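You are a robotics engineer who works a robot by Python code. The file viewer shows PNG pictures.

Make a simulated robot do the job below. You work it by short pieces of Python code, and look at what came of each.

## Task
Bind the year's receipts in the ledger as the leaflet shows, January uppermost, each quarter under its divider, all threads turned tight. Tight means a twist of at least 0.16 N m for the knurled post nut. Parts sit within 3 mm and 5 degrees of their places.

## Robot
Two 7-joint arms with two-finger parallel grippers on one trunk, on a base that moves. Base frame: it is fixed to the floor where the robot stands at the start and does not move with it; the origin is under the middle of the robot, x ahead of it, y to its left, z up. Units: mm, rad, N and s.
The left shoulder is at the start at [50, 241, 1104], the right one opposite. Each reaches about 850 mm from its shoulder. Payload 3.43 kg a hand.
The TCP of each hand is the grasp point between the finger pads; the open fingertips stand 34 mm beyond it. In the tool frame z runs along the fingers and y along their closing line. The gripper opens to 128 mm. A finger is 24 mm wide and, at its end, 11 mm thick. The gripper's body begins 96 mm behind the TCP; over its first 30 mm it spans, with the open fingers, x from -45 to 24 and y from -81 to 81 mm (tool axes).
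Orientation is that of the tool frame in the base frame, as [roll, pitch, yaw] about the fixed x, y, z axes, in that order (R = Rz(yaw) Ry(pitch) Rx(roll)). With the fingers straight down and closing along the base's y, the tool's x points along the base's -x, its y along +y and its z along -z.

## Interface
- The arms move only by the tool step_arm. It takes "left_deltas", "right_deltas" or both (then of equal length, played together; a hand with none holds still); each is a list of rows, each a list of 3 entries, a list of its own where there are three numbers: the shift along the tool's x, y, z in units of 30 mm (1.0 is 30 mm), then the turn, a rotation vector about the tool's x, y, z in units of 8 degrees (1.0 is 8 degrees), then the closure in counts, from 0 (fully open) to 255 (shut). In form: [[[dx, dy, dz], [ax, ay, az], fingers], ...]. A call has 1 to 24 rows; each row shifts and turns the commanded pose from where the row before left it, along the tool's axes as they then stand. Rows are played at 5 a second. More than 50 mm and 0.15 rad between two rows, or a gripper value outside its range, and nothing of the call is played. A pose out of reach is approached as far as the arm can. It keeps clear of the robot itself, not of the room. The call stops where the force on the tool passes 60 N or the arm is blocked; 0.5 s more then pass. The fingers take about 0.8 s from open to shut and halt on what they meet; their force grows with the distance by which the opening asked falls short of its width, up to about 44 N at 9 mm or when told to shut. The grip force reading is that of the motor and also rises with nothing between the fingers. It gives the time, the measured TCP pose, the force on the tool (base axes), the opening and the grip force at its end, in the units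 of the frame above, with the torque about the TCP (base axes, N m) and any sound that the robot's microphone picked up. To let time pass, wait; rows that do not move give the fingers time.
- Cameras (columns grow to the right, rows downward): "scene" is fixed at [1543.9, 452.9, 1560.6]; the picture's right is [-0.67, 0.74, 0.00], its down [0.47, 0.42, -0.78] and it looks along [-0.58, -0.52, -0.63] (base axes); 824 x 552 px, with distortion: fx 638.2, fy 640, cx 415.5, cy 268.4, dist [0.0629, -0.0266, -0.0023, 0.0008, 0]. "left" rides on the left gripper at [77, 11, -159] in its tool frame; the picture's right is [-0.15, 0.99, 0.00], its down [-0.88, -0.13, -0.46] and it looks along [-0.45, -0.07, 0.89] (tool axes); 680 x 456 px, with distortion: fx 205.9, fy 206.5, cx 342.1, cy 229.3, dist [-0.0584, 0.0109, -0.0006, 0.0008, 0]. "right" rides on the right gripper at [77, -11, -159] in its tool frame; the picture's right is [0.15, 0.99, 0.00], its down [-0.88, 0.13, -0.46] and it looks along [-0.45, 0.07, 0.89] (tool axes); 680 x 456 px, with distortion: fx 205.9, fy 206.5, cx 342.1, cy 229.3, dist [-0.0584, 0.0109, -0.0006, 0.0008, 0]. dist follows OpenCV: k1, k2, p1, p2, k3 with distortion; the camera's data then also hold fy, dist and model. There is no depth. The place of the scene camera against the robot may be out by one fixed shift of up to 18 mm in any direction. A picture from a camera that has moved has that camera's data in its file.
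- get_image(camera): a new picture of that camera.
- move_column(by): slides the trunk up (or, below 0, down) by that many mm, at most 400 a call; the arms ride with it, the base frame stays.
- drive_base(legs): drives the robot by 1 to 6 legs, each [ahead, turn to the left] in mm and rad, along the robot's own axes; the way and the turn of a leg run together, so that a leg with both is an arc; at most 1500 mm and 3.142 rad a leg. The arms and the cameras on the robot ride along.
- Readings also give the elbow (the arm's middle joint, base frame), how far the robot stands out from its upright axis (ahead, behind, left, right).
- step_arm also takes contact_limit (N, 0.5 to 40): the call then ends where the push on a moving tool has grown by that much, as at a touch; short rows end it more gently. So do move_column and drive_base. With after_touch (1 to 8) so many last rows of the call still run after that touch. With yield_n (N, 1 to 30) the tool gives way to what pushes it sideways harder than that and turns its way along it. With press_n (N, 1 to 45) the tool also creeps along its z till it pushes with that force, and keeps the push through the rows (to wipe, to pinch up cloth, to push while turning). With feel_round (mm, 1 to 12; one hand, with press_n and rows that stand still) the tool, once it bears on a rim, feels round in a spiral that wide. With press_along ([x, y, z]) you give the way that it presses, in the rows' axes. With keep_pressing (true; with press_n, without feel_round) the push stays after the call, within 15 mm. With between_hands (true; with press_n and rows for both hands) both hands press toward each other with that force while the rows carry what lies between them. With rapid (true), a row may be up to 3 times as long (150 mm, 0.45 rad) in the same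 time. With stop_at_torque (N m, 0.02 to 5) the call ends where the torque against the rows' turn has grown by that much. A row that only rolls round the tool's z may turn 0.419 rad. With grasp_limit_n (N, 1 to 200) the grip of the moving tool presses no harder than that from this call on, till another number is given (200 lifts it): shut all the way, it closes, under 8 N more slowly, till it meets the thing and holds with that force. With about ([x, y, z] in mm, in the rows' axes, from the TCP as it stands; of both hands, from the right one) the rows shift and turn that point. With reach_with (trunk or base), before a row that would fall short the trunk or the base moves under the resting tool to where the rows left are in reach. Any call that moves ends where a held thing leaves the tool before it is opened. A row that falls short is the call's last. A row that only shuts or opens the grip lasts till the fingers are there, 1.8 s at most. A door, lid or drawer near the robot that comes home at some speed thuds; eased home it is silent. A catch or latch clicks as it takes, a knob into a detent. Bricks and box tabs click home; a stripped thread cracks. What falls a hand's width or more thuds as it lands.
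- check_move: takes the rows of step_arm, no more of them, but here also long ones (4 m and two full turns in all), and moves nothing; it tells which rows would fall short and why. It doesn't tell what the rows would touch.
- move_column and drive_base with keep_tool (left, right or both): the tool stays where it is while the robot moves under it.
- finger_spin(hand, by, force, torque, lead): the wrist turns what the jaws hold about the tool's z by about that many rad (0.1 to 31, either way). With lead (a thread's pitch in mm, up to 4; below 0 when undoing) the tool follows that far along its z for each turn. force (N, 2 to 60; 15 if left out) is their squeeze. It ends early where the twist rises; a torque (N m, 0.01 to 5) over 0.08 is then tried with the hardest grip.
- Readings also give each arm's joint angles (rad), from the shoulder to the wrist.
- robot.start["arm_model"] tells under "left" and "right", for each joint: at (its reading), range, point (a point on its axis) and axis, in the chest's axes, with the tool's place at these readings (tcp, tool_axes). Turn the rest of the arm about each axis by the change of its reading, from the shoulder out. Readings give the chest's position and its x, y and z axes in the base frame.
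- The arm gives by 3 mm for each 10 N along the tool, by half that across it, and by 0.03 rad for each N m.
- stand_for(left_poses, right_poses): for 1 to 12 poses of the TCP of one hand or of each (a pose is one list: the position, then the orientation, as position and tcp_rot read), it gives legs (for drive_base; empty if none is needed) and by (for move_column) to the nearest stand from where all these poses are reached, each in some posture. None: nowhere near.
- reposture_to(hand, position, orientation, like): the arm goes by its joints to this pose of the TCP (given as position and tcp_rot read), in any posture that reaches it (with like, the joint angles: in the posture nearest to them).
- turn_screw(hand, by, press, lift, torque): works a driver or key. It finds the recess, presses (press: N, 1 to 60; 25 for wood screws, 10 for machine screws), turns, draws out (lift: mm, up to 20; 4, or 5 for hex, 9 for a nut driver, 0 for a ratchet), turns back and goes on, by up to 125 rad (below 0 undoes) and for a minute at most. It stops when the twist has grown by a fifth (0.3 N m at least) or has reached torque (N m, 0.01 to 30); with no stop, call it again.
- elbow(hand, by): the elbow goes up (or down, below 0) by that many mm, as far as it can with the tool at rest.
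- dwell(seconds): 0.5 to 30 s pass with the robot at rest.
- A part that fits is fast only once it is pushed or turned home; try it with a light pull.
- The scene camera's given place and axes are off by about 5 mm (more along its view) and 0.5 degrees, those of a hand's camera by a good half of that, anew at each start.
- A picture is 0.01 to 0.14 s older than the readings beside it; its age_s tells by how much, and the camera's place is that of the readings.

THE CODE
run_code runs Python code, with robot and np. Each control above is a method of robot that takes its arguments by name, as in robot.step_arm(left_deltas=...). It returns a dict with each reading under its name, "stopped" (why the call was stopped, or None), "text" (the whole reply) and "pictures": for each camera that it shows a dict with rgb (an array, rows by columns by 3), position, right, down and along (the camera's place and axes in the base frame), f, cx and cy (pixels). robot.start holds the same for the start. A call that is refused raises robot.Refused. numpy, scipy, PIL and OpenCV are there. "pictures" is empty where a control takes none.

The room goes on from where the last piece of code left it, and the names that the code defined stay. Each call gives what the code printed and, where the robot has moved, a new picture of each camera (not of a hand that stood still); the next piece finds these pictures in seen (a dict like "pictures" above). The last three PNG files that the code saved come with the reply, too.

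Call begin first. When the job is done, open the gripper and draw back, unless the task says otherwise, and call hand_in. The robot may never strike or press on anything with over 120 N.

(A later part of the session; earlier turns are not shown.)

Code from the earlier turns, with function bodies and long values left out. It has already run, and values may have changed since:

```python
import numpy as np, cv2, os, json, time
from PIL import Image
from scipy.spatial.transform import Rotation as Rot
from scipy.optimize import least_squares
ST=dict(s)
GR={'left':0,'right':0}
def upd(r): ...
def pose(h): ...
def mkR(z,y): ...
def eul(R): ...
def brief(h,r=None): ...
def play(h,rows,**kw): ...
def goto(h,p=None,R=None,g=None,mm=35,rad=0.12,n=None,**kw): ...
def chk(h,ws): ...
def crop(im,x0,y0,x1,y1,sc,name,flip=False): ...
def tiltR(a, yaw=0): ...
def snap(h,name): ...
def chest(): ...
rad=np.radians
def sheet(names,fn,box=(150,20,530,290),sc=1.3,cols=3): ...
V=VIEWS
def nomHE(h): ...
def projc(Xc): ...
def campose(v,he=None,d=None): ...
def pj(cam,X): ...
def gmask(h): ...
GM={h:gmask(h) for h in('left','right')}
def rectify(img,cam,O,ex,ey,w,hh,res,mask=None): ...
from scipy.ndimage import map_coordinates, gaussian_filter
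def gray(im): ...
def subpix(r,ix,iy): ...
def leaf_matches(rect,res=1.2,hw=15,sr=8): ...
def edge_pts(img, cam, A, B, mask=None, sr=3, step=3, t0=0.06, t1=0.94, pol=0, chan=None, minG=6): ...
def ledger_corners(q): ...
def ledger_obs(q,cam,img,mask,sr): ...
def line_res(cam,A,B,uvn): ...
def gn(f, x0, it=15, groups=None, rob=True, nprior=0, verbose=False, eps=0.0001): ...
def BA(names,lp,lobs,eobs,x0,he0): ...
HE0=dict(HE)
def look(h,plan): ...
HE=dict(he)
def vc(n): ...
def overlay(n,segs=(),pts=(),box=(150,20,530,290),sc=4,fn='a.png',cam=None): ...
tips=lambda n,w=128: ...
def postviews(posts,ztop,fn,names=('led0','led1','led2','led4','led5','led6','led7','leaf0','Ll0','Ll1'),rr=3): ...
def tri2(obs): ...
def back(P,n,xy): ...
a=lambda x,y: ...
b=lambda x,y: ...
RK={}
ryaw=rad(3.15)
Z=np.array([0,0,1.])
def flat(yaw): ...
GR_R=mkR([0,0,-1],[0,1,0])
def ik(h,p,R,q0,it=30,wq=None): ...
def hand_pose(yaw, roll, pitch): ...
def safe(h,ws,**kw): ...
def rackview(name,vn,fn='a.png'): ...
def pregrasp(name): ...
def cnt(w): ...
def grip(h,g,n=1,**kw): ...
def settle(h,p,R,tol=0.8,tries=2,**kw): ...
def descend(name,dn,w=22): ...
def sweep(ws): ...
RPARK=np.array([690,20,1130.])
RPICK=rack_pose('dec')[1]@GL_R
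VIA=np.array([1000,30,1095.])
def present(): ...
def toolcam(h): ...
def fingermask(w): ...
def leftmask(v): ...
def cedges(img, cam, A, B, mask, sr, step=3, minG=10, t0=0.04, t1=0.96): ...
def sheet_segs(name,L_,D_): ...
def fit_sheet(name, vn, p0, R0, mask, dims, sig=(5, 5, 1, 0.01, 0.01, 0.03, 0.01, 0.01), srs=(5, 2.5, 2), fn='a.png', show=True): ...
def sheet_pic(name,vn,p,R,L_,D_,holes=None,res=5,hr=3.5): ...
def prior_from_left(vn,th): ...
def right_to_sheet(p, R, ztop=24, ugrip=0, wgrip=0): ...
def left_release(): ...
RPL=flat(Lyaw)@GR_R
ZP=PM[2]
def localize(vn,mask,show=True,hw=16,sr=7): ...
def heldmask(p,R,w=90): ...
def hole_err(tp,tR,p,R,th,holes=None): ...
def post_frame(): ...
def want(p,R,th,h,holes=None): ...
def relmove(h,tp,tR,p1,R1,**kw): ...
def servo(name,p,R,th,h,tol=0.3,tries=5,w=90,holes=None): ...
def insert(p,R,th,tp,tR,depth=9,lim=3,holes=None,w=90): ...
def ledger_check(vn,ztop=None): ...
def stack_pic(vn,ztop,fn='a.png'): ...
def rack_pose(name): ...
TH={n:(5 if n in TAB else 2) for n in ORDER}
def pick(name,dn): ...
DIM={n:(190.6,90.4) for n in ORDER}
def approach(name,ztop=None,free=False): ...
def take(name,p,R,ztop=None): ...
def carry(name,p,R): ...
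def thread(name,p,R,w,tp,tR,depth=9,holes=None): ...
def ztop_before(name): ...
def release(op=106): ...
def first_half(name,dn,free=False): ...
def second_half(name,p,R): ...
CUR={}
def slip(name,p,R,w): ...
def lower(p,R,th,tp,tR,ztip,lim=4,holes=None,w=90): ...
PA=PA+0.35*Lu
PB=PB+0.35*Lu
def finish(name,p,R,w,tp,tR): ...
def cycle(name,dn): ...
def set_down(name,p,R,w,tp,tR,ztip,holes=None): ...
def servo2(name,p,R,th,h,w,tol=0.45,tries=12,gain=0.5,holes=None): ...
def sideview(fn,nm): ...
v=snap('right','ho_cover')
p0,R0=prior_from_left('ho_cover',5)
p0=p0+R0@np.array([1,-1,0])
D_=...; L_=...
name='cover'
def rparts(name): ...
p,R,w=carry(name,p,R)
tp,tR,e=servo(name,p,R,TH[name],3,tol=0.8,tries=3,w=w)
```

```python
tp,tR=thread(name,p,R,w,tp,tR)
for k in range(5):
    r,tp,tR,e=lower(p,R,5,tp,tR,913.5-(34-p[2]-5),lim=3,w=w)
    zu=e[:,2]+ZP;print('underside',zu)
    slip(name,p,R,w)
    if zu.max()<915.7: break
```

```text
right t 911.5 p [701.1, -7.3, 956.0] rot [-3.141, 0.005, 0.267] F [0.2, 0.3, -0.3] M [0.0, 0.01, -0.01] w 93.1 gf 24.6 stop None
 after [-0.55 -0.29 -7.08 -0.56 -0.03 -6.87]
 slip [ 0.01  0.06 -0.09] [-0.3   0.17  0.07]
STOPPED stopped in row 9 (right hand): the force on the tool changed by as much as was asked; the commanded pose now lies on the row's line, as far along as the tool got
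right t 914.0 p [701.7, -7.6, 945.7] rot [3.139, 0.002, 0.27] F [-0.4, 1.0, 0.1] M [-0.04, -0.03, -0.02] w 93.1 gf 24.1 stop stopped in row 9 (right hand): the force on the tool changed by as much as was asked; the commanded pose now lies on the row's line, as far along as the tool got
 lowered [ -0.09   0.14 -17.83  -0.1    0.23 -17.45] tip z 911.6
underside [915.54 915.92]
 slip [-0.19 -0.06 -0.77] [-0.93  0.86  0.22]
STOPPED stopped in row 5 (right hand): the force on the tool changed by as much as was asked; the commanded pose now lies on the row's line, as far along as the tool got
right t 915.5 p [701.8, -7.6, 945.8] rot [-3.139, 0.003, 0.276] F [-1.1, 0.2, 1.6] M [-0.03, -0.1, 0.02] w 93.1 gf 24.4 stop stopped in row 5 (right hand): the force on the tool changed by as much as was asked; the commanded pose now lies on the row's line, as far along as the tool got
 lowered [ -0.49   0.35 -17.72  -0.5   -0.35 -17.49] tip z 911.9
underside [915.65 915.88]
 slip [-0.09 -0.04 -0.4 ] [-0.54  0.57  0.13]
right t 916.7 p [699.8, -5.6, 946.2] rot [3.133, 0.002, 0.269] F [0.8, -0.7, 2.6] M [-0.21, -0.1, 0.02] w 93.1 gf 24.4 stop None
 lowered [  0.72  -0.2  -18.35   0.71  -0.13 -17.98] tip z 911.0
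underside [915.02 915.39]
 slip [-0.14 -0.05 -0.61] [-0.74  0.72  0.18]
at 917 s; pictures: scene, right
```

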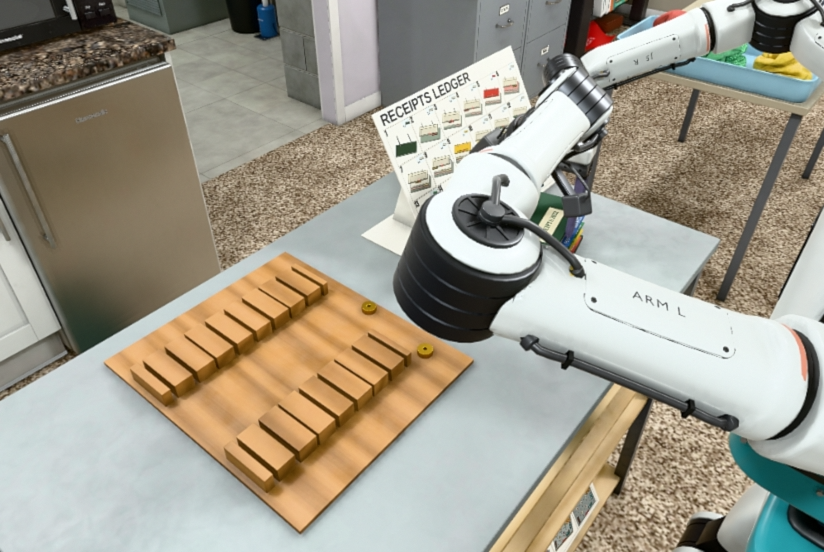

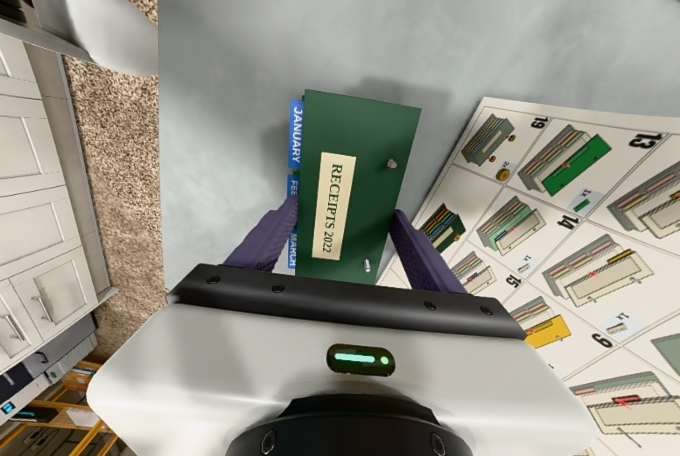

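```python
release(w+16)
snap('right','st_cover');localize('st_cover',GM['right']|heldmask(np.array([0,0,60.]),GR_R.T,128))
m,F=post_frame();c=m-F[:,1]*32.05;c[2]=920
overlay('st_cover',[(c+F@A,c+F@B) for A,B in sheet_segs('x',200,94)],[PA,PB],box=(270,80,440,290),sc=5,fn='b.png')
safe('right',[(RPARK,RPL)])
GR['left']=0
safe('left',[(np.array([880,10,970.]),tiltR(rad(55),rad(-55)))])
sideview('c.png','side_cover');crop(V['side_cover']['rgb'],230,90,400,260,6,'a.png',True)
```

```text
[] loc n 201 d [ 0.41 -0.3   0.31 -0.61  0.65  0.86] sd [0.22 0.11 0.18] med 0.04
at 924 s; pictures: scene, right, left, b.png, c.png, a.png
```

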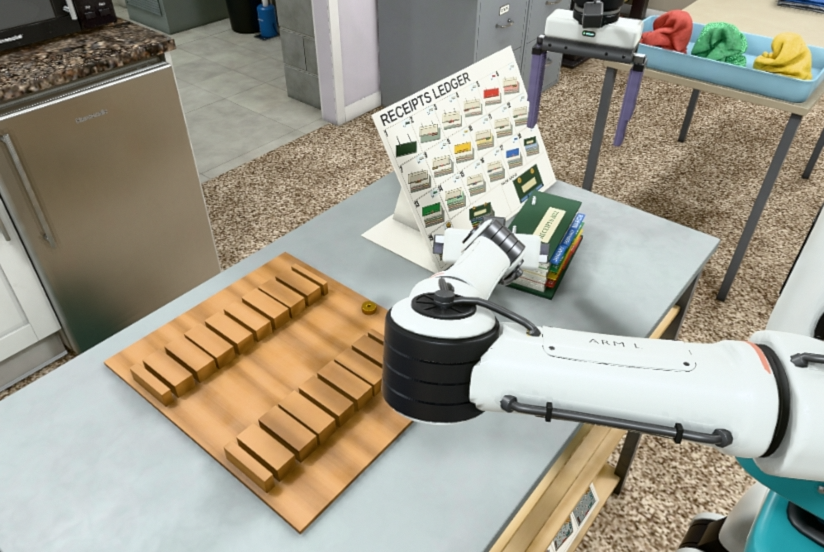

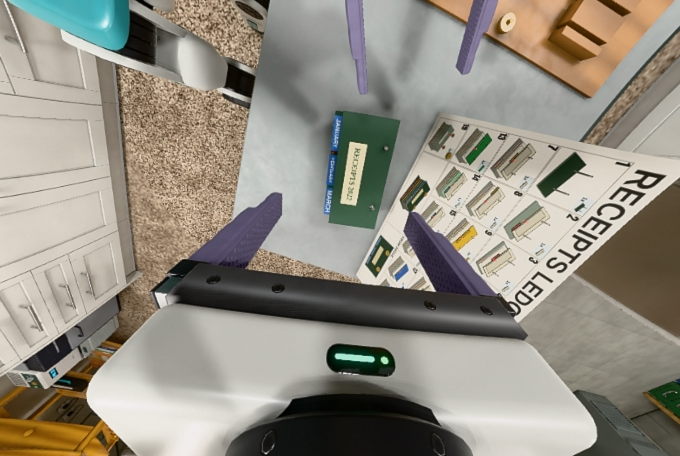

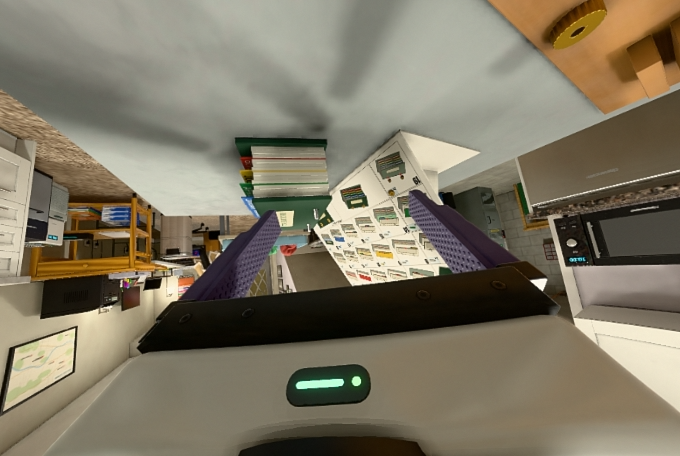

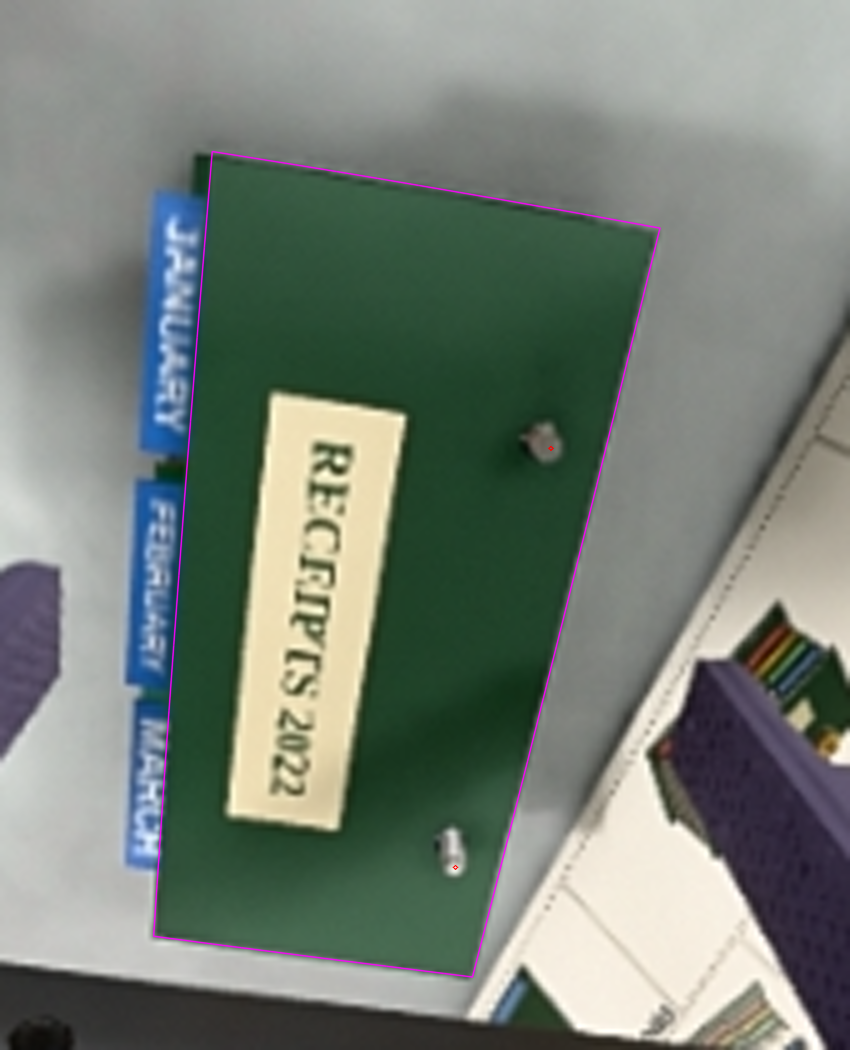

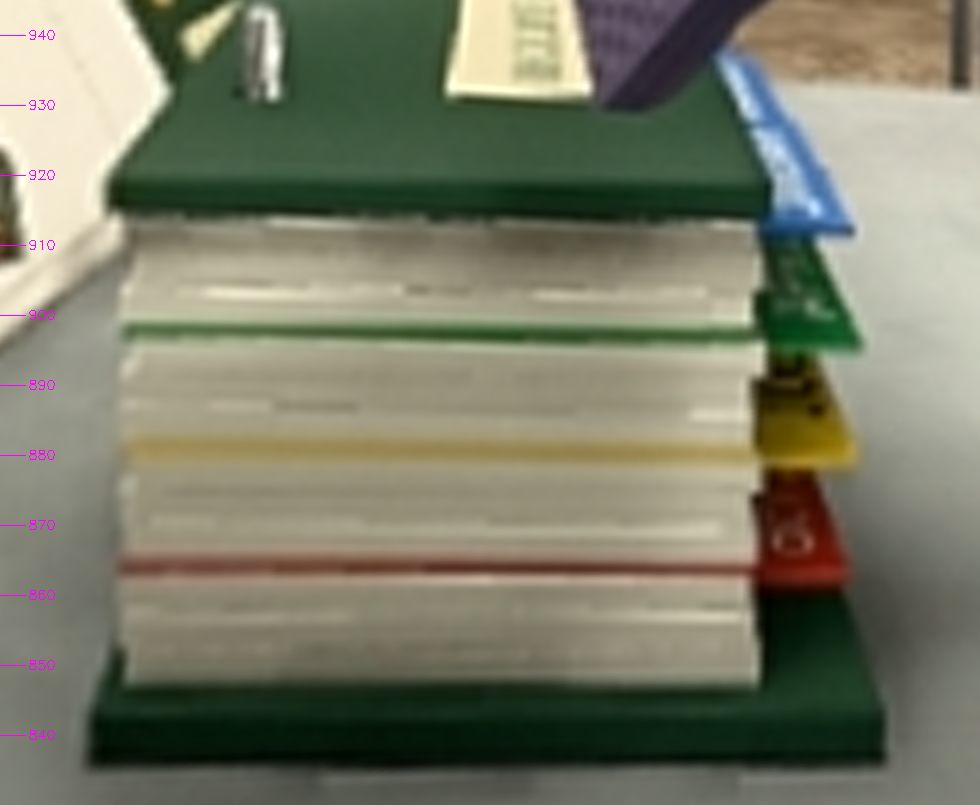

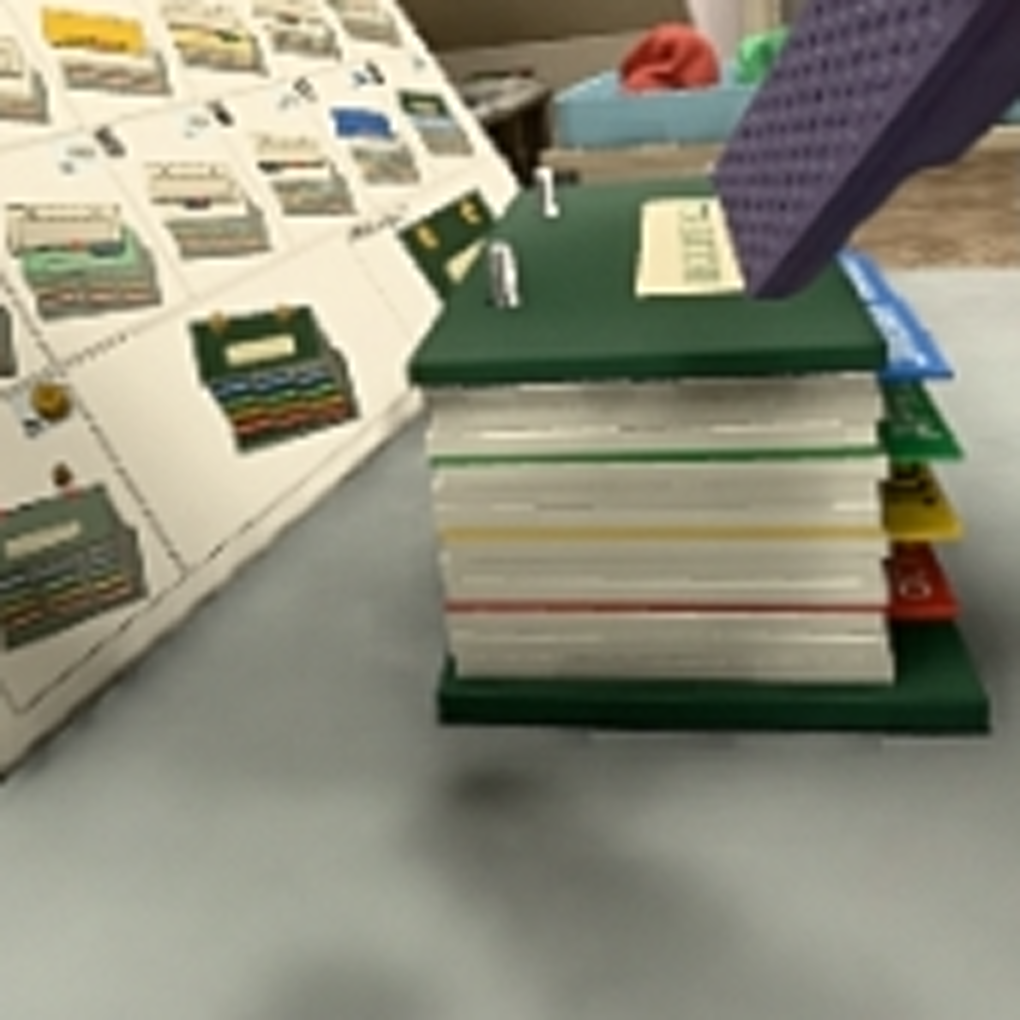

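```python
safe('left',[(np.array([950,60,1080.]),tiltR(rad(45),rad(-30))),(np.array([1180,120,1150.]),tiltR(rad(25)))])
N1=RK['nut1'];N2=RK['nut2']
Rd=RPL
poses=[list(map(float,[N1[0],N1[1],882]))+eul(Rd),list(map(float,[N2[0],N2[1],882]))+eul(Rd),list(map(float,[N2[0],N2[1],980]))+eul(Rd),list(map(float,[PA[0],PA[1],955]))+eul(Rd),list(map(float,[PB[0],PB[1],955]))+eul(Rd)]
print(robot.stand_for(right_poses=poses)['text'])
print(ST['stands out'],ST['robot x, y, heading'])
```

```text
legs: [[0.0, 1.047]]
by: 0.0
[603.0, 280.0, 582.0, 457.0] [877.3, 546.2, -1.54]
at 927 s; pictures: scene, left
```

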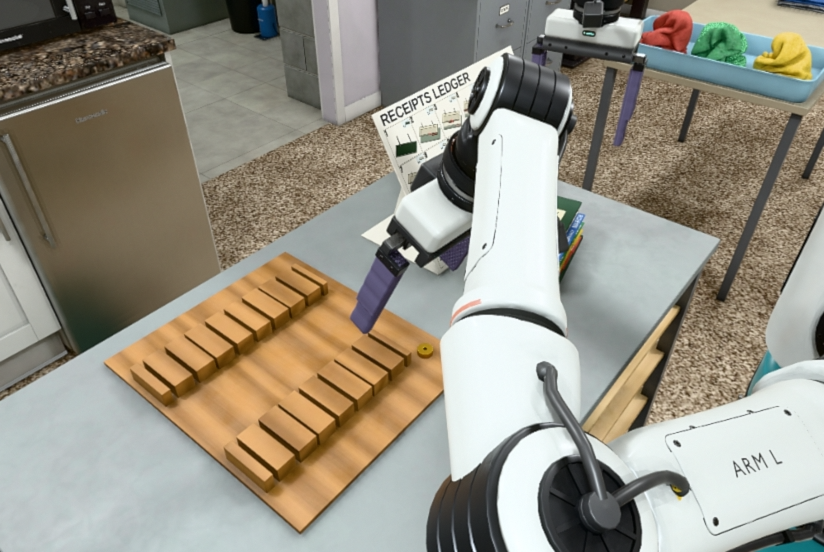

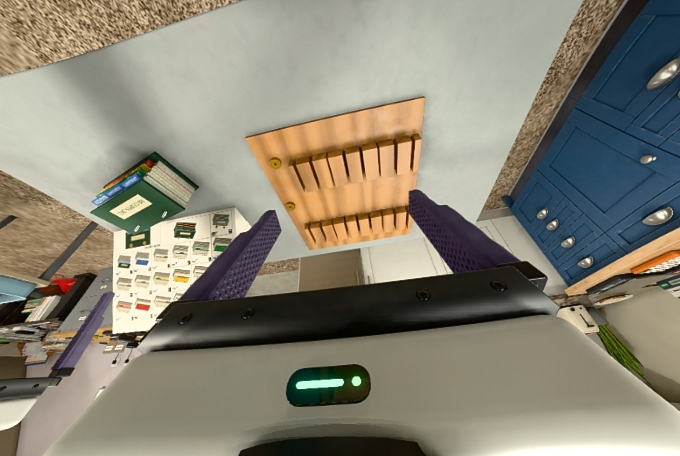

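```python
safe('left',[(np.array([1100,90,1100.]),tiltR(rad(35)))])
r=upd(robot.elbow(hand='left',by=-150));print(ST['left_elbow'],ST['stands out'],ST['left_joint angles'])
r=upd(robot.drive_base(legs=[[-200,0],[0,rad(58)]]));print(r['stopped'],ST['robot x, y, heading'])
x0,y0,h0=ST['robot x, y, heading'];tgt=np.array([1035,530.]);dvec=tgt-[x0,y0];ang=np.arctan2(dvec[1],dvec[0])-h0
Lg=np.linalg.norm(dvec)*ang/np.sin(ang);print(Lg,np.degrees(2*ang),np.degrees(h0+2*ang))
r=upd(robot.drive_base(legs=[[float(Lg),float(2*ang)]]));print(r['stopped'],ST['robot x, y, heading'],ST['right_position'],ST['left_position'],ST['left_elbow'])
```

```text
[1345.1, 305.1, 1140.5] [603.0, 280.0, 533.0, 455.0] [1.211, 0.838, -0.805, 2.26, -2.065, 1.869, -2.066]
None [868.2, 753.4, -0.524]
286.58828205183437 -46.460837639688435 -76.48382610454358
None [1034.6, 525.2, -1.346] [952.3, -23.9, 1129.9] [1341.6, 120.3, 1102.0] [1540.3, 379.9, 1141.6]
at 937 s; pictures: scene, right, left
```

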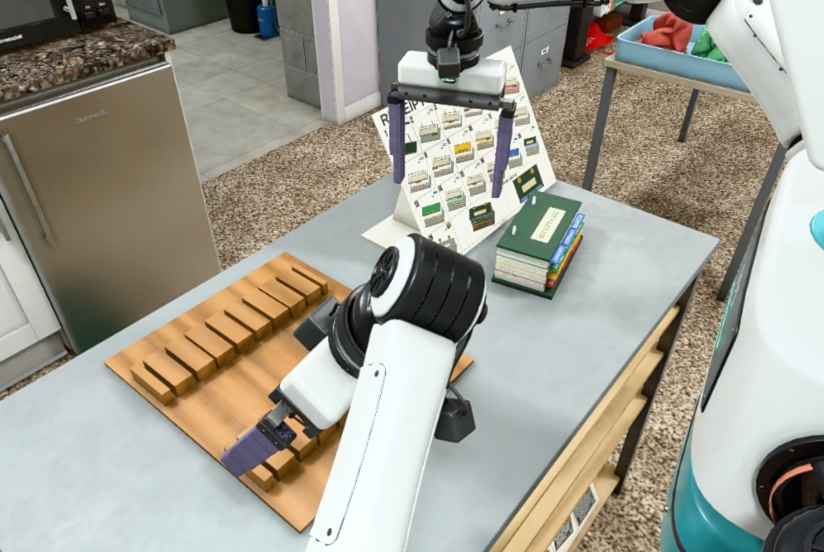

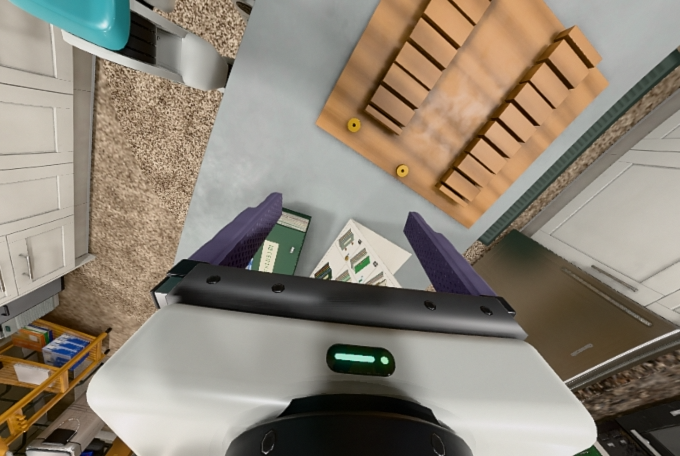

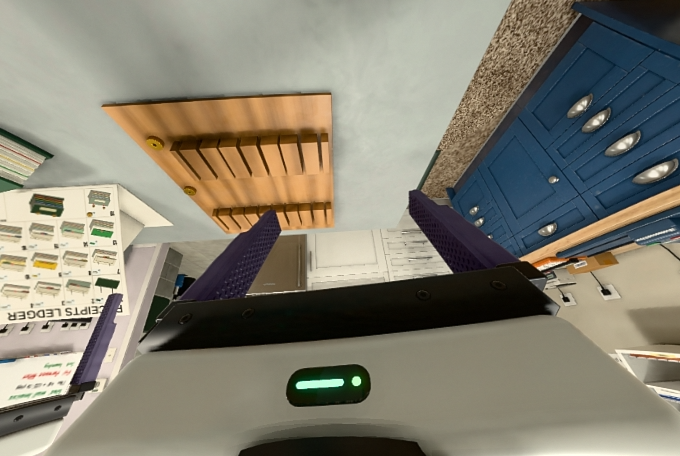

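```python
print(chk('right',[([N2[0],N2[1],980],RPL),([N2[0],N2[1],882],RPL),([N2[0],N2[1],1000],RPL),([PA[0],PA[1],1000],RPL),([PA[0],PA[1],955],RPL),([PB[0],PB[1],955],RPL)]))
RN=flat(ryaw)@GR_R
GR['right']=cnt(60)
safe('right',[(np.array([N1[0]-60,N1[1],960]),RN)]);snap('right','n1a')
safe('right',[(np.array([N1[0],N1[1],915]),RN)]);snap('right','n1b')
def nutpic(vn,X,fn=None,res=10,r=12):
    im,ok,uv=rectify(V[vn]['rgb'],vc(vn),X+[-25,25,0],np.array([1.,0,0]),np.array([0,-1.,0]),50,50,res);im=im.copy()
    for rr in(r,3): cv2.circle(im,(25*res*8,25*res*8),int(rr*res*8),(255,0,255),1,cv2.LINE_AA,3)
    return im
Image.fromarray(np.hstack([nutpic('n1a',N1),nutpic('n1b',N1),nutpic('Lr3',N1)])).save('a.png');print(ST['right_joint angles'])
```

```text
every row is in reach
[1.864, 0.367, -2.176, 1.506, -1.236, 1.107, -0.424]
at 941 s; pictures: scene, right, a.png
```

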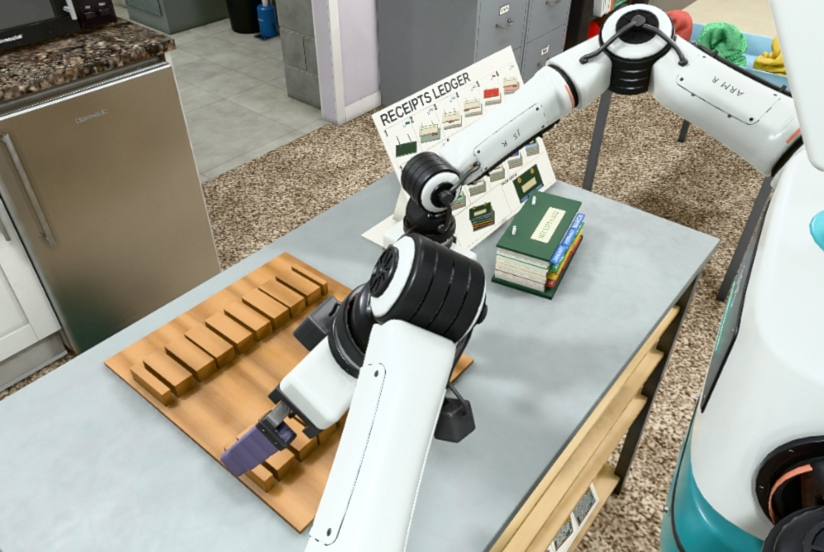

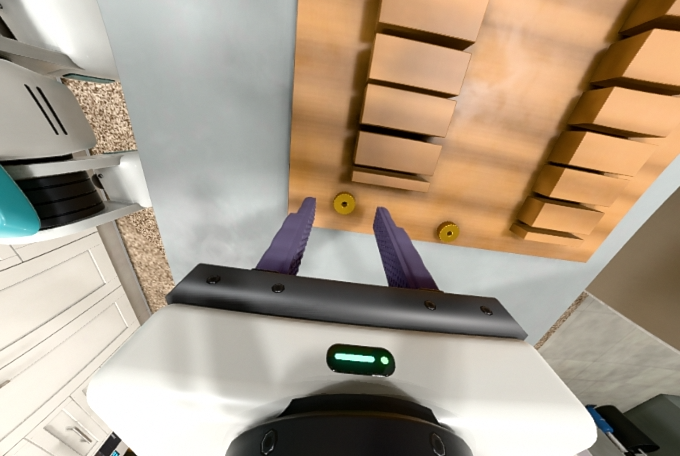

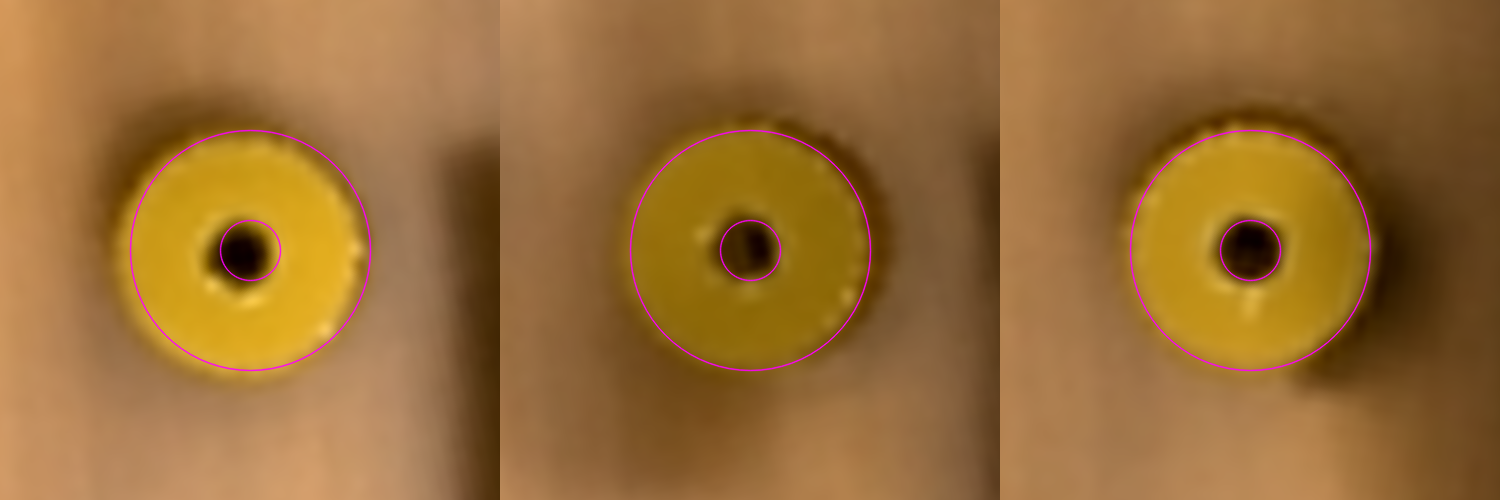

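```python
nn=['side_cover','side_q1','pre_aug','pre_apr','pre_q2','Ll0']
for n in nn[:-1]: localize(n,GM['left'])
Image.fromarray(np.vstack([np.hstack([nutpic(n,N2,res=8,r=12.5) for n in nn[:3]]),np.hstack([nutpic(n,N2,res=8,r=12.5) for n in nn[3:]])])).save('a.png')
def ringsegs(c,r,n=24):
    an=np.linspace(0,2*np.pi,n+1);q=c+r*np.c_[np.cos(an),np.sin(an),0*an];return [(q[i],q[i+1]) for i in range(n)]
overlay('side_cover',ringsegs(N2,12.5)+ringsegs(N2-Z*10,12.5),box=(535,0,625,65),sc=12,fn='b.png')
```

```text
loc n 347 d [-0.31 -0.74 -0.76  1.96 -0.29  0.09] sd [0.15 0.2  0.18] med 0.06
loc n 347 d [-1.57  0.5   0.87  1.18  0.89 -0.89] sd [0.14 0.25 0.23] med 0.07
loc n 343 d [ 1.23 -1.01 -0.47  1.41  1.26 -1.03] sd [0.06 0.1  0.12] med 0.06
loc n 268 d [ 2.49 -0.47  0.86  2.8   2.39  0.5 ] sd [0.07 0.14 0.15] med 0.06
Traceback (most recent call last):
  File "code38", line 31, in localize
    x,r,sd=gn(f,np.zeros(6),nprior=6);d=x*[1,1,1,1e-3,1e-3,1e-3]
           ~~^^^^^^^^^^^^^^^^^^^^^^^^
  File "code19", line 6, in gn
    r=f(x);J=np.zeros((len(r),len(x)));done=np.zeros(len(x),bool)
  File "code38", line 30, in <lambda>
    f=lambda x:np.r_[((pj(campose(v,None,x*[1,1,1,1e-3,1e-3,1e-3]),Xs)-us)/0.3).ravel(),x/[.8,.8,.8,1.7,1.7,1.7]]
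                       ~~^^^^^^^^^^^^^^^^^^^^^^^^^^^^^^^^^^^^^^^^^^^^^
  File "code16", line 20, in pj
    def pj(cam,X): return projc((np.asarray(X,float)-cam[0])@cam[1])
                                 ~~~~~~~~~~~~~~~~~~~^~~~~~~
ValueError: operands could not be broadcast together with shapes (0,) (3,)
at 941 s; pictures: none, as the robot has not moved
```

```python
Image.fromarray(np.vstack([np.hstack([nutpic(n,N2,res=8,r=12.5) for n in nn[:3]]),np.hstack([nutpic(n,N2,res=8,r=12.5) for n in ['pre_apr','Ll0','n1b']])])).save('a.png')
def ringsegs(c,r,n=24):
    an=np.linspace(0,2*np.pi,n+1);q=c+r*np.c_[np.cos(an),np.sin(an),0*an];return [(q[i],q[i+1]) for i in range(n)]
im=overlay('side_cover',ringsegs(N2,12.5)+ringsegs(N2-Z*10,12.5),box=(535,0,625,65),sc=12,fn='b.png')
```

```text
at 941 s; pictures: a.png, b.png
```

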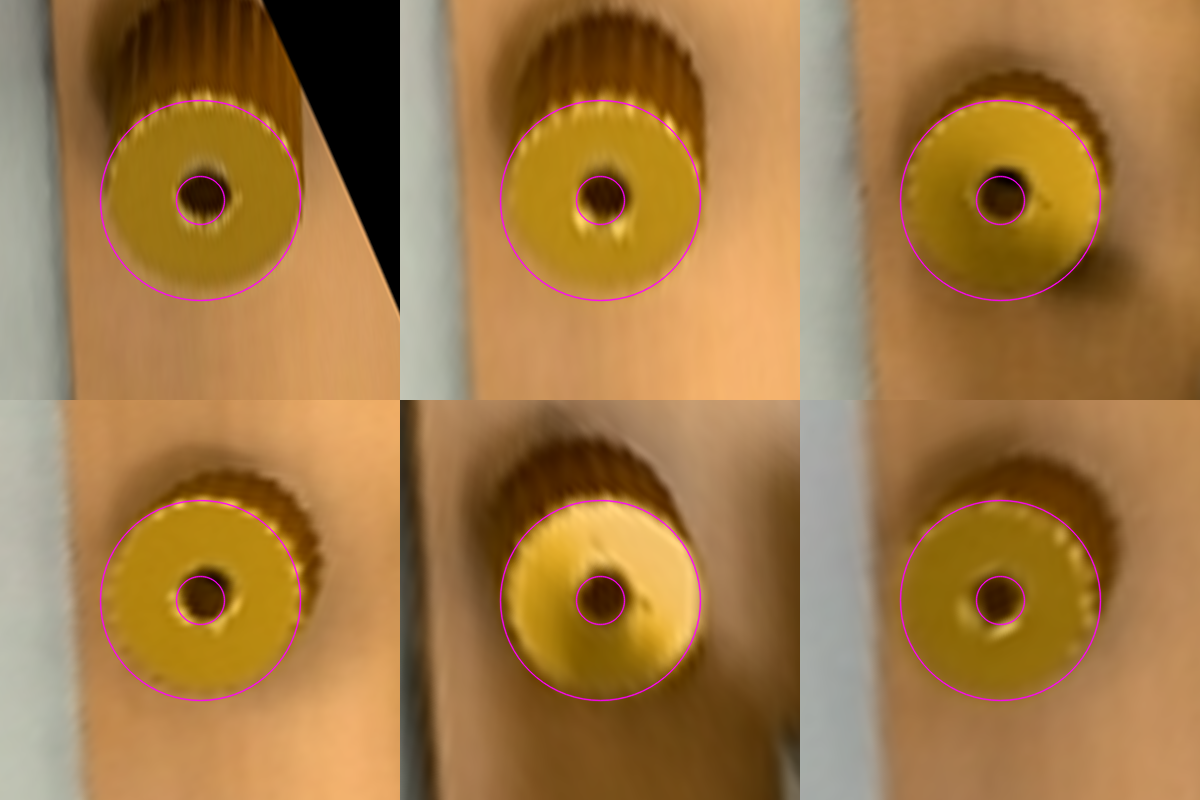

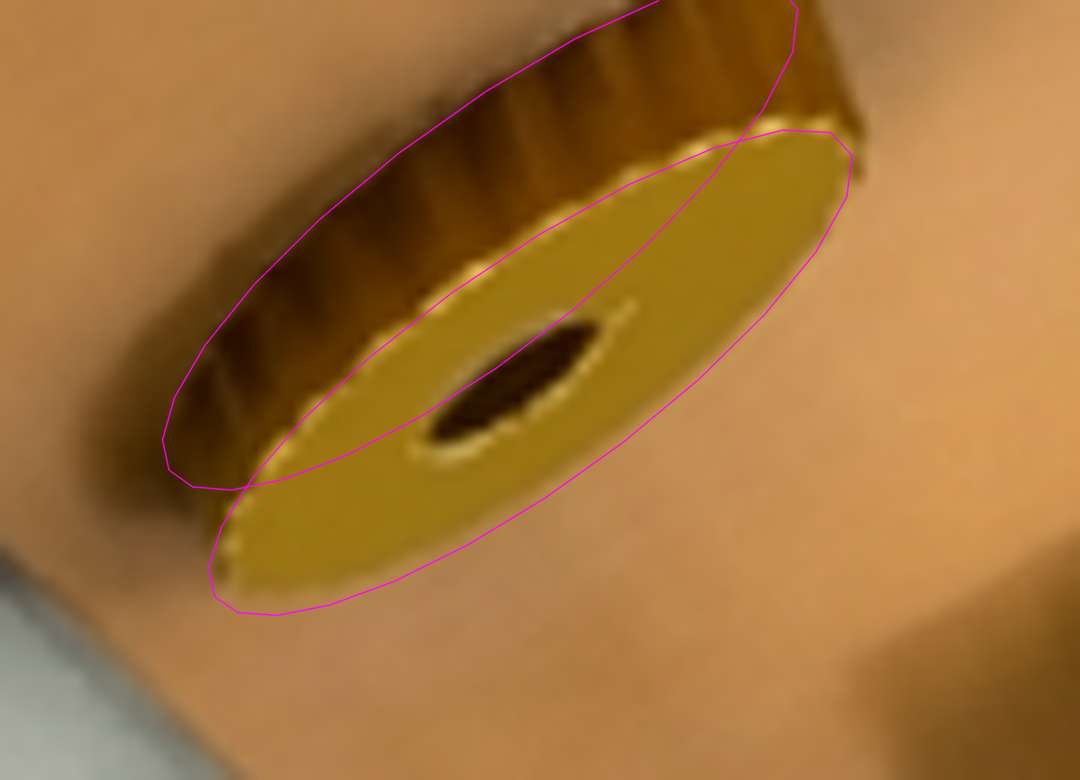

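```python
ZN=857.3
def fit_nut(vn,c0,w,r=12.3):
    # centre of the nut's top face in the tool frame, at height c0[2]
    cam=HE['right'];img=V[vn]['rgb'].astype(np.float32);c=np.array(c0,float)
    yel=(img[...,1]-img[...,2])/(img.sum(2)+20)*400
    mk=fingermask(w) if w>30 else None
    for sr in(3,2,1.5):
        P=[]
        for a in np.arange(0,360,6):
            dv=np.array([np.cos(rad(a)),np.sin(rad(a)),0])
            if w<=30 and abs(dv[1])>0.8: continue
            ss=np.arange(r-sr-1,r+sr+1.01,0.25);uv=pj(cam,c+ss[:,None]*dv)
            if mk is not None and mk[int(uv[-1,1]),int(uv[-1,0])]: continue
            # near side shows the knurled wall: use the top face's own edge there (brightness), elsewhere colour
            ch=img[...,1] if dv[0]>0.3 else yel
            pr=map_coordinates(ch,[uv[:,1],uv[:,0]],order=1);gr=pr[:-4]-pr[4:];i=gr.argmax()
            if i<1 or i>len(gr)-2 or gr[i]<4: continue
            lo=max(0,i-4);hi=min(len(gr),i+5);ww=np.clip(gr[lo:hi]-0.5*gr[i],0,None);P.append(c+dv*(ww@ss[2:-2][lo:hi])/ww.sum())
        P=np.array(P)
        o=least_squares(lambda x:np.r_[np.hypot(P[:,0]-x[0],P[:,1]-x[1])-x[2],(x[2]-r)*2],[c[0],c[1],r],loss='soft_l1',f_scale=0.25)
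        c[:2]=o.x[:2]
    return c,o.x[2],len(P)
def nut_tool_pic(vn,c,r=12.3,res=12):
    im,ok,uv=rectify(V[vn]['rgb'],HE['right'],np.array([22,-22,c[2]]),np.array([0,1.,0]),np.array([-1.,0,0]),44,44,res);im=im.copy()
    for rr in(r,3): cv2.circle(im,(int((22+c[1])*res*8),int((22-c[0])*res*8)),int(rr*res*8),(255,0,255),1,cv2.LINE_AA,3)
    cv2.drawMarker(im,(22*res,22*res),(0,255,255),cv2.MARKER_CROSS,14,1);return im
def centre_nut(N,zg=883.3,tries=8):
    GR['right']=cnt(44)
    goto('right',[N[0],N[1],905],RN,n=3)
    r=goto('right',[N[0],N[1],zg+0.5],RN,mm=2,contact_limit=3);brief('right')
    assert not r['stopped']
    for i in range(tries+1):
        v=snap('right','nut');tp=(v['tp']+(v['position']-v['tR']@HE0['right'][0]))/2
        c0=v['tR'].T@(np.r_[N[:2],ZN]-tp);c,rr,n=fit_nut('nut',c0,44);print(c,round(rr,2),n,round(tp[2],1))
        if (abs(c[0])<0.3 and abs(c[1])<0.9 and abs(tp[2]-zg)<0.9) or i==tries: return c
        play('right',[[[c[0]*0.7/30,c[1]*0.7/30,(tp[2]-zg)*0.7/30],[0,0,0],GR['right']]],contact_limit=4)
c=centre_nut(N1);Image.fromarray(nut_tool_pic('nut',c)).save('a.png')
```

```text
right t 944.4 p [1029.6, 10.2, 882.1] rot [-3.137, 0.003, 0.056] F [-0.3, -0.3, 0.5] M [-0.02, 0.04, 0.03] w 43.6 gf 0.0 stop None
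[-0.92  0.01 25.24] 12.81 59 882.5
[ 0.22  0.12 26.79] 12.84 60 884.1
at 945 s; pictures: scene, right, a.png
```

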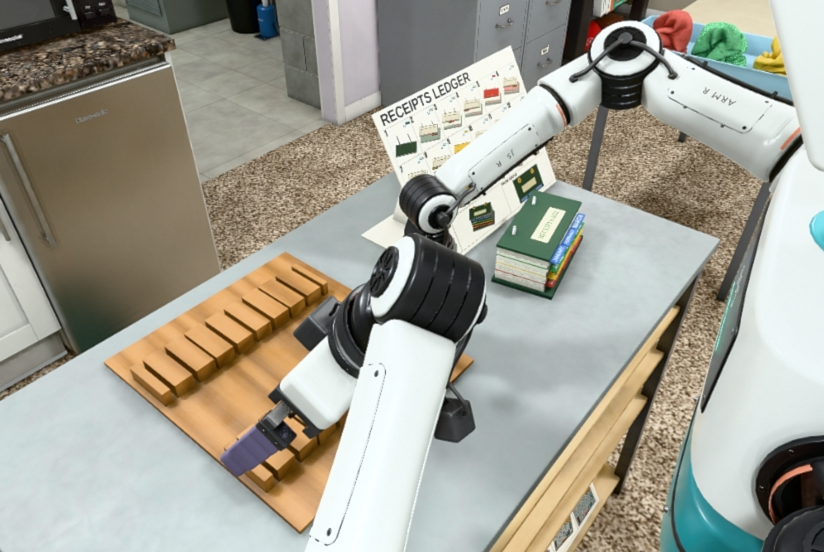

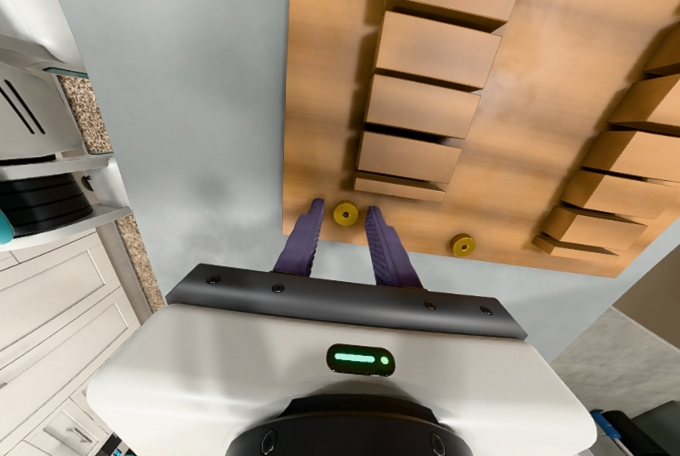

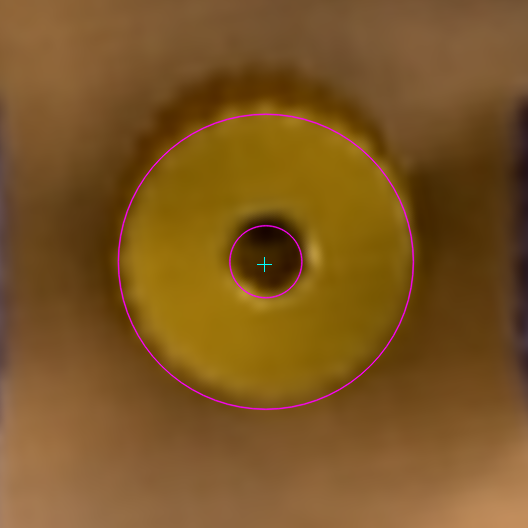

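```python
def fit_nut(vn,c0,w,r=3.2):
    cam=HE['right'];img=V[vn]['rgb'].astype(np.float32);c=np.array(c0,float);ch=img[...,0]+img[...,1]
    for sr in(2.2,1.5,1.5):
        P=[]
        for a in np.arange(0,360,10):
            dv=np.array([np.cos(rad(a)),np.sin(rad(a)),0]);ss=np.arange(r-sr-0.5,r+sr+0.51,0.125);uv=pj(cam,c+ss[:,None]*dv)
            pr=map_coordinates(ch,[uv[:,1],uv[:,0]],order=3,prefilter=True) if False else map_coordinates(ch,[uv[:,1],uv[:,0]],order=1)
            gr=pr[8:]-pr[:-8];i=gr.argmax()
            if gr[i]<10: continue
            ww=np.clip(gr-0.6*gr[i],0,None);P.append(c+dv*(ww@ss[4:-4])/ww.sum())
        P=np.array(P)
        o=least_squares(lambda x:np.hypot(P[:,0]-x[0],P[:,1]-x[1])-x[2],[c[0],c[1],r],loss='soft_l1',f_scale=0.25);c[:2]=o.x[:2]
    return c,o.x[2],len(P)
print(fit_nut('nut',c,44))
def centre_nut(N,zg=883.3,tries=8,down=True):
    GR['right']=cnt(44)
    if down:
        goto('right',[N[0],N[1],905],RN,n=3)
        r=goto('right',[N[0],N[1],zg+0.5],RN,mm=2,contact_limit=3);brief('right')
        assert not r['stopped']
    for i in range(tries+1):
        v=snap('right','nut');tp=(v['tp']+(v['position']-v['tR']@HE0['right'][0]))/2
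        c0=v['tR'].T@(np.r_[N[:2],ZN]-tp);c,rr,n=fit_nut('nut',c0,44);print(c,round(rr,2),n,round(tp[2],1))
        if (abs(c[0])<0.3 and abs(c[1])<0.9 and abs(tp[2]-zg)<1) or i==tries: return c
        play('right',[[[c[0]*0.7/30,c[1]*0.7/30,(tp[2]-zg)*0.7/30],[0,0,0],GR['right']]],contact_limit=4)
c=centre_nut(N1,down=False);im1=nut_tool_pic('nut',c)
grip('right',255,grasp_limit_n=20);brief('right')
goto('right',pose('right')[0]+Z*40,mm=8);brief('right')
snap('right','nut2');c2,rr,n=fit_nut('nut2',c,25);print(c2,rr,n)
Image.fromarray(np.hstack([im1,nut_tool_pic('nut2',c2)])).save('a.png')
```

```text
(array([ 0.88,  0.35, 26.79]), np.float64(3.1531378944716577), 36)
[ 0.88  0.34 26.79] 3.16 36 884.1
[-0.15  0.26 25.14] 3.2 36 882.4
right t 947.2 p [1030.0, 11.1, 882.6] rot [-3.137, 0.004, 0.056] F [0.5, -0.2, -0.4] M [0.03, 0.0, 0.0] w 24.2 gf 17.1 stop None
right t 948.6 p [1030.1, 9.3, 923.4] rot [-3.137, 0.004, 0.056] F [0.0, -0.3, -0.5] M [0.0, 0.0, -0.01] w 24.2 gf 16.8 stop None
[-1.33  0.03 25.14] 2.5448948568858047 36
at 949 s; pictures: scene, right, a.png
```

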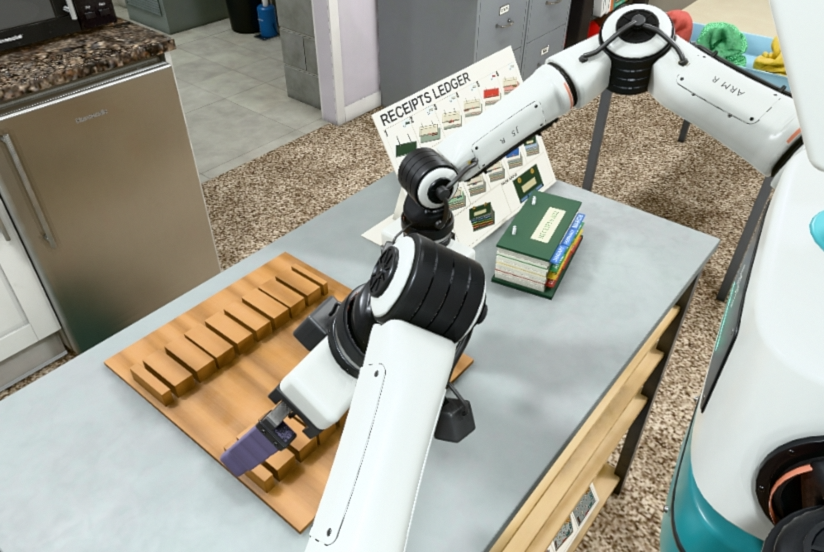

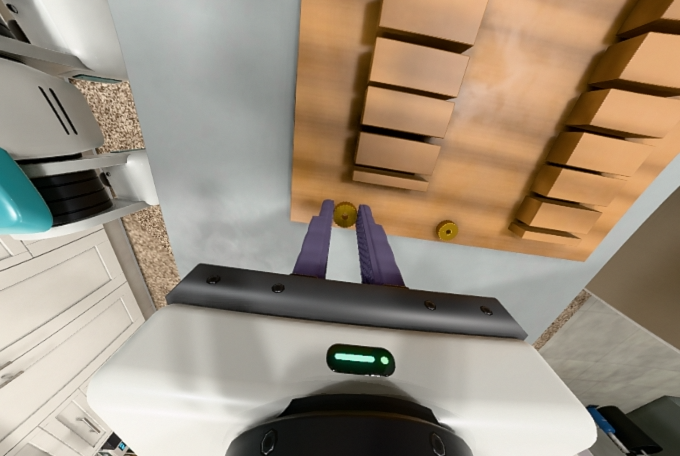

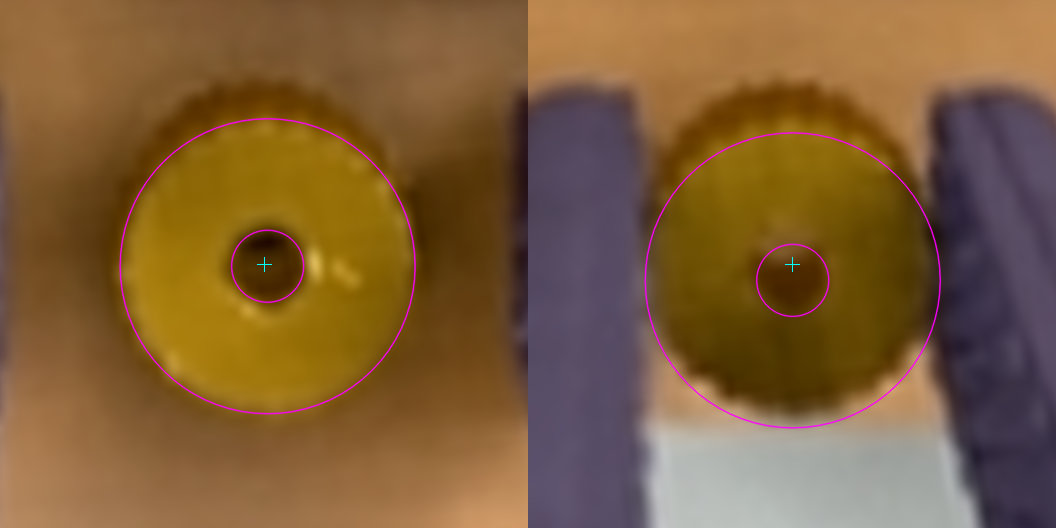

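```python
NB=np.array([-0.1,0,35.3])
def nutmask(): return fingermask(25)|cv2.circle(np.zeros((456,680),np.uint8),(345,214),22,255,-1)
def nut_servo(P,Rw,h,tol=0.4,tries=8):
    for i in range(tries+1):
        snap('right','sv');tp,tR=localize('sv',nutmask(),show=(i==0))
        e=tp+tR@NB-P;print(' nut',e,'tilt',np.degrees(tR[:2,2]))
        if (np.hypot(*e[:2])<tol and abs(e[2]-h)<1.2) or i==tries: return tp,tR,e
        p1=P+Z*h-Rw@NB;g=1 if np.linalg.norm(p1-tp)>2.5 else 0.6
        relmove('right',tp,tR,tp+g*(p1-tp),tR@Rot.from_rotvec(g*Rot.from_matrix(tR.T@Rw).as_rotvec()).as_matrix(),mm=4)
RS=tiltR(0,rad(5))
safe('right',[(np.array([1000,10,1010.]),RN),(np.r_[PA[:2],1010],RPL)],mm=25)
print(ST['right_joint angles'])
safe('right',[(np.r_[PA[:2],990],RS)],mm=25)
print(ST['right_joint angles'])
tp,tR,e=nut_servo(PA,RS,3)
im=overlay('sv',[],[PA,PB],box=(260,150,480,290),sc=6)
```

```text
[2.032, 1.15, -2.1, 1.339, -1.37, 1.522, -1.485]
[1.981, 1.164, -2.072, 1.351, -1.389, 1.48, -2.862]
loc n 84 d [-1.37 -0.27  0.56 -0.32  2.63  1.5 ] sd [0.24 0.19 0.17] med 0.05
 nut [-0.17 -0.03 21.9 ] tilt [ 0.09 -0.46]
 nut [-0.34 -0.23  1.82] tilt [ 0.11 -0.29]
 nut [-0.3  -0.22  2.54] tilt [0.13 0.39]
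at 958 s; pictures: scene, right, a.png
```

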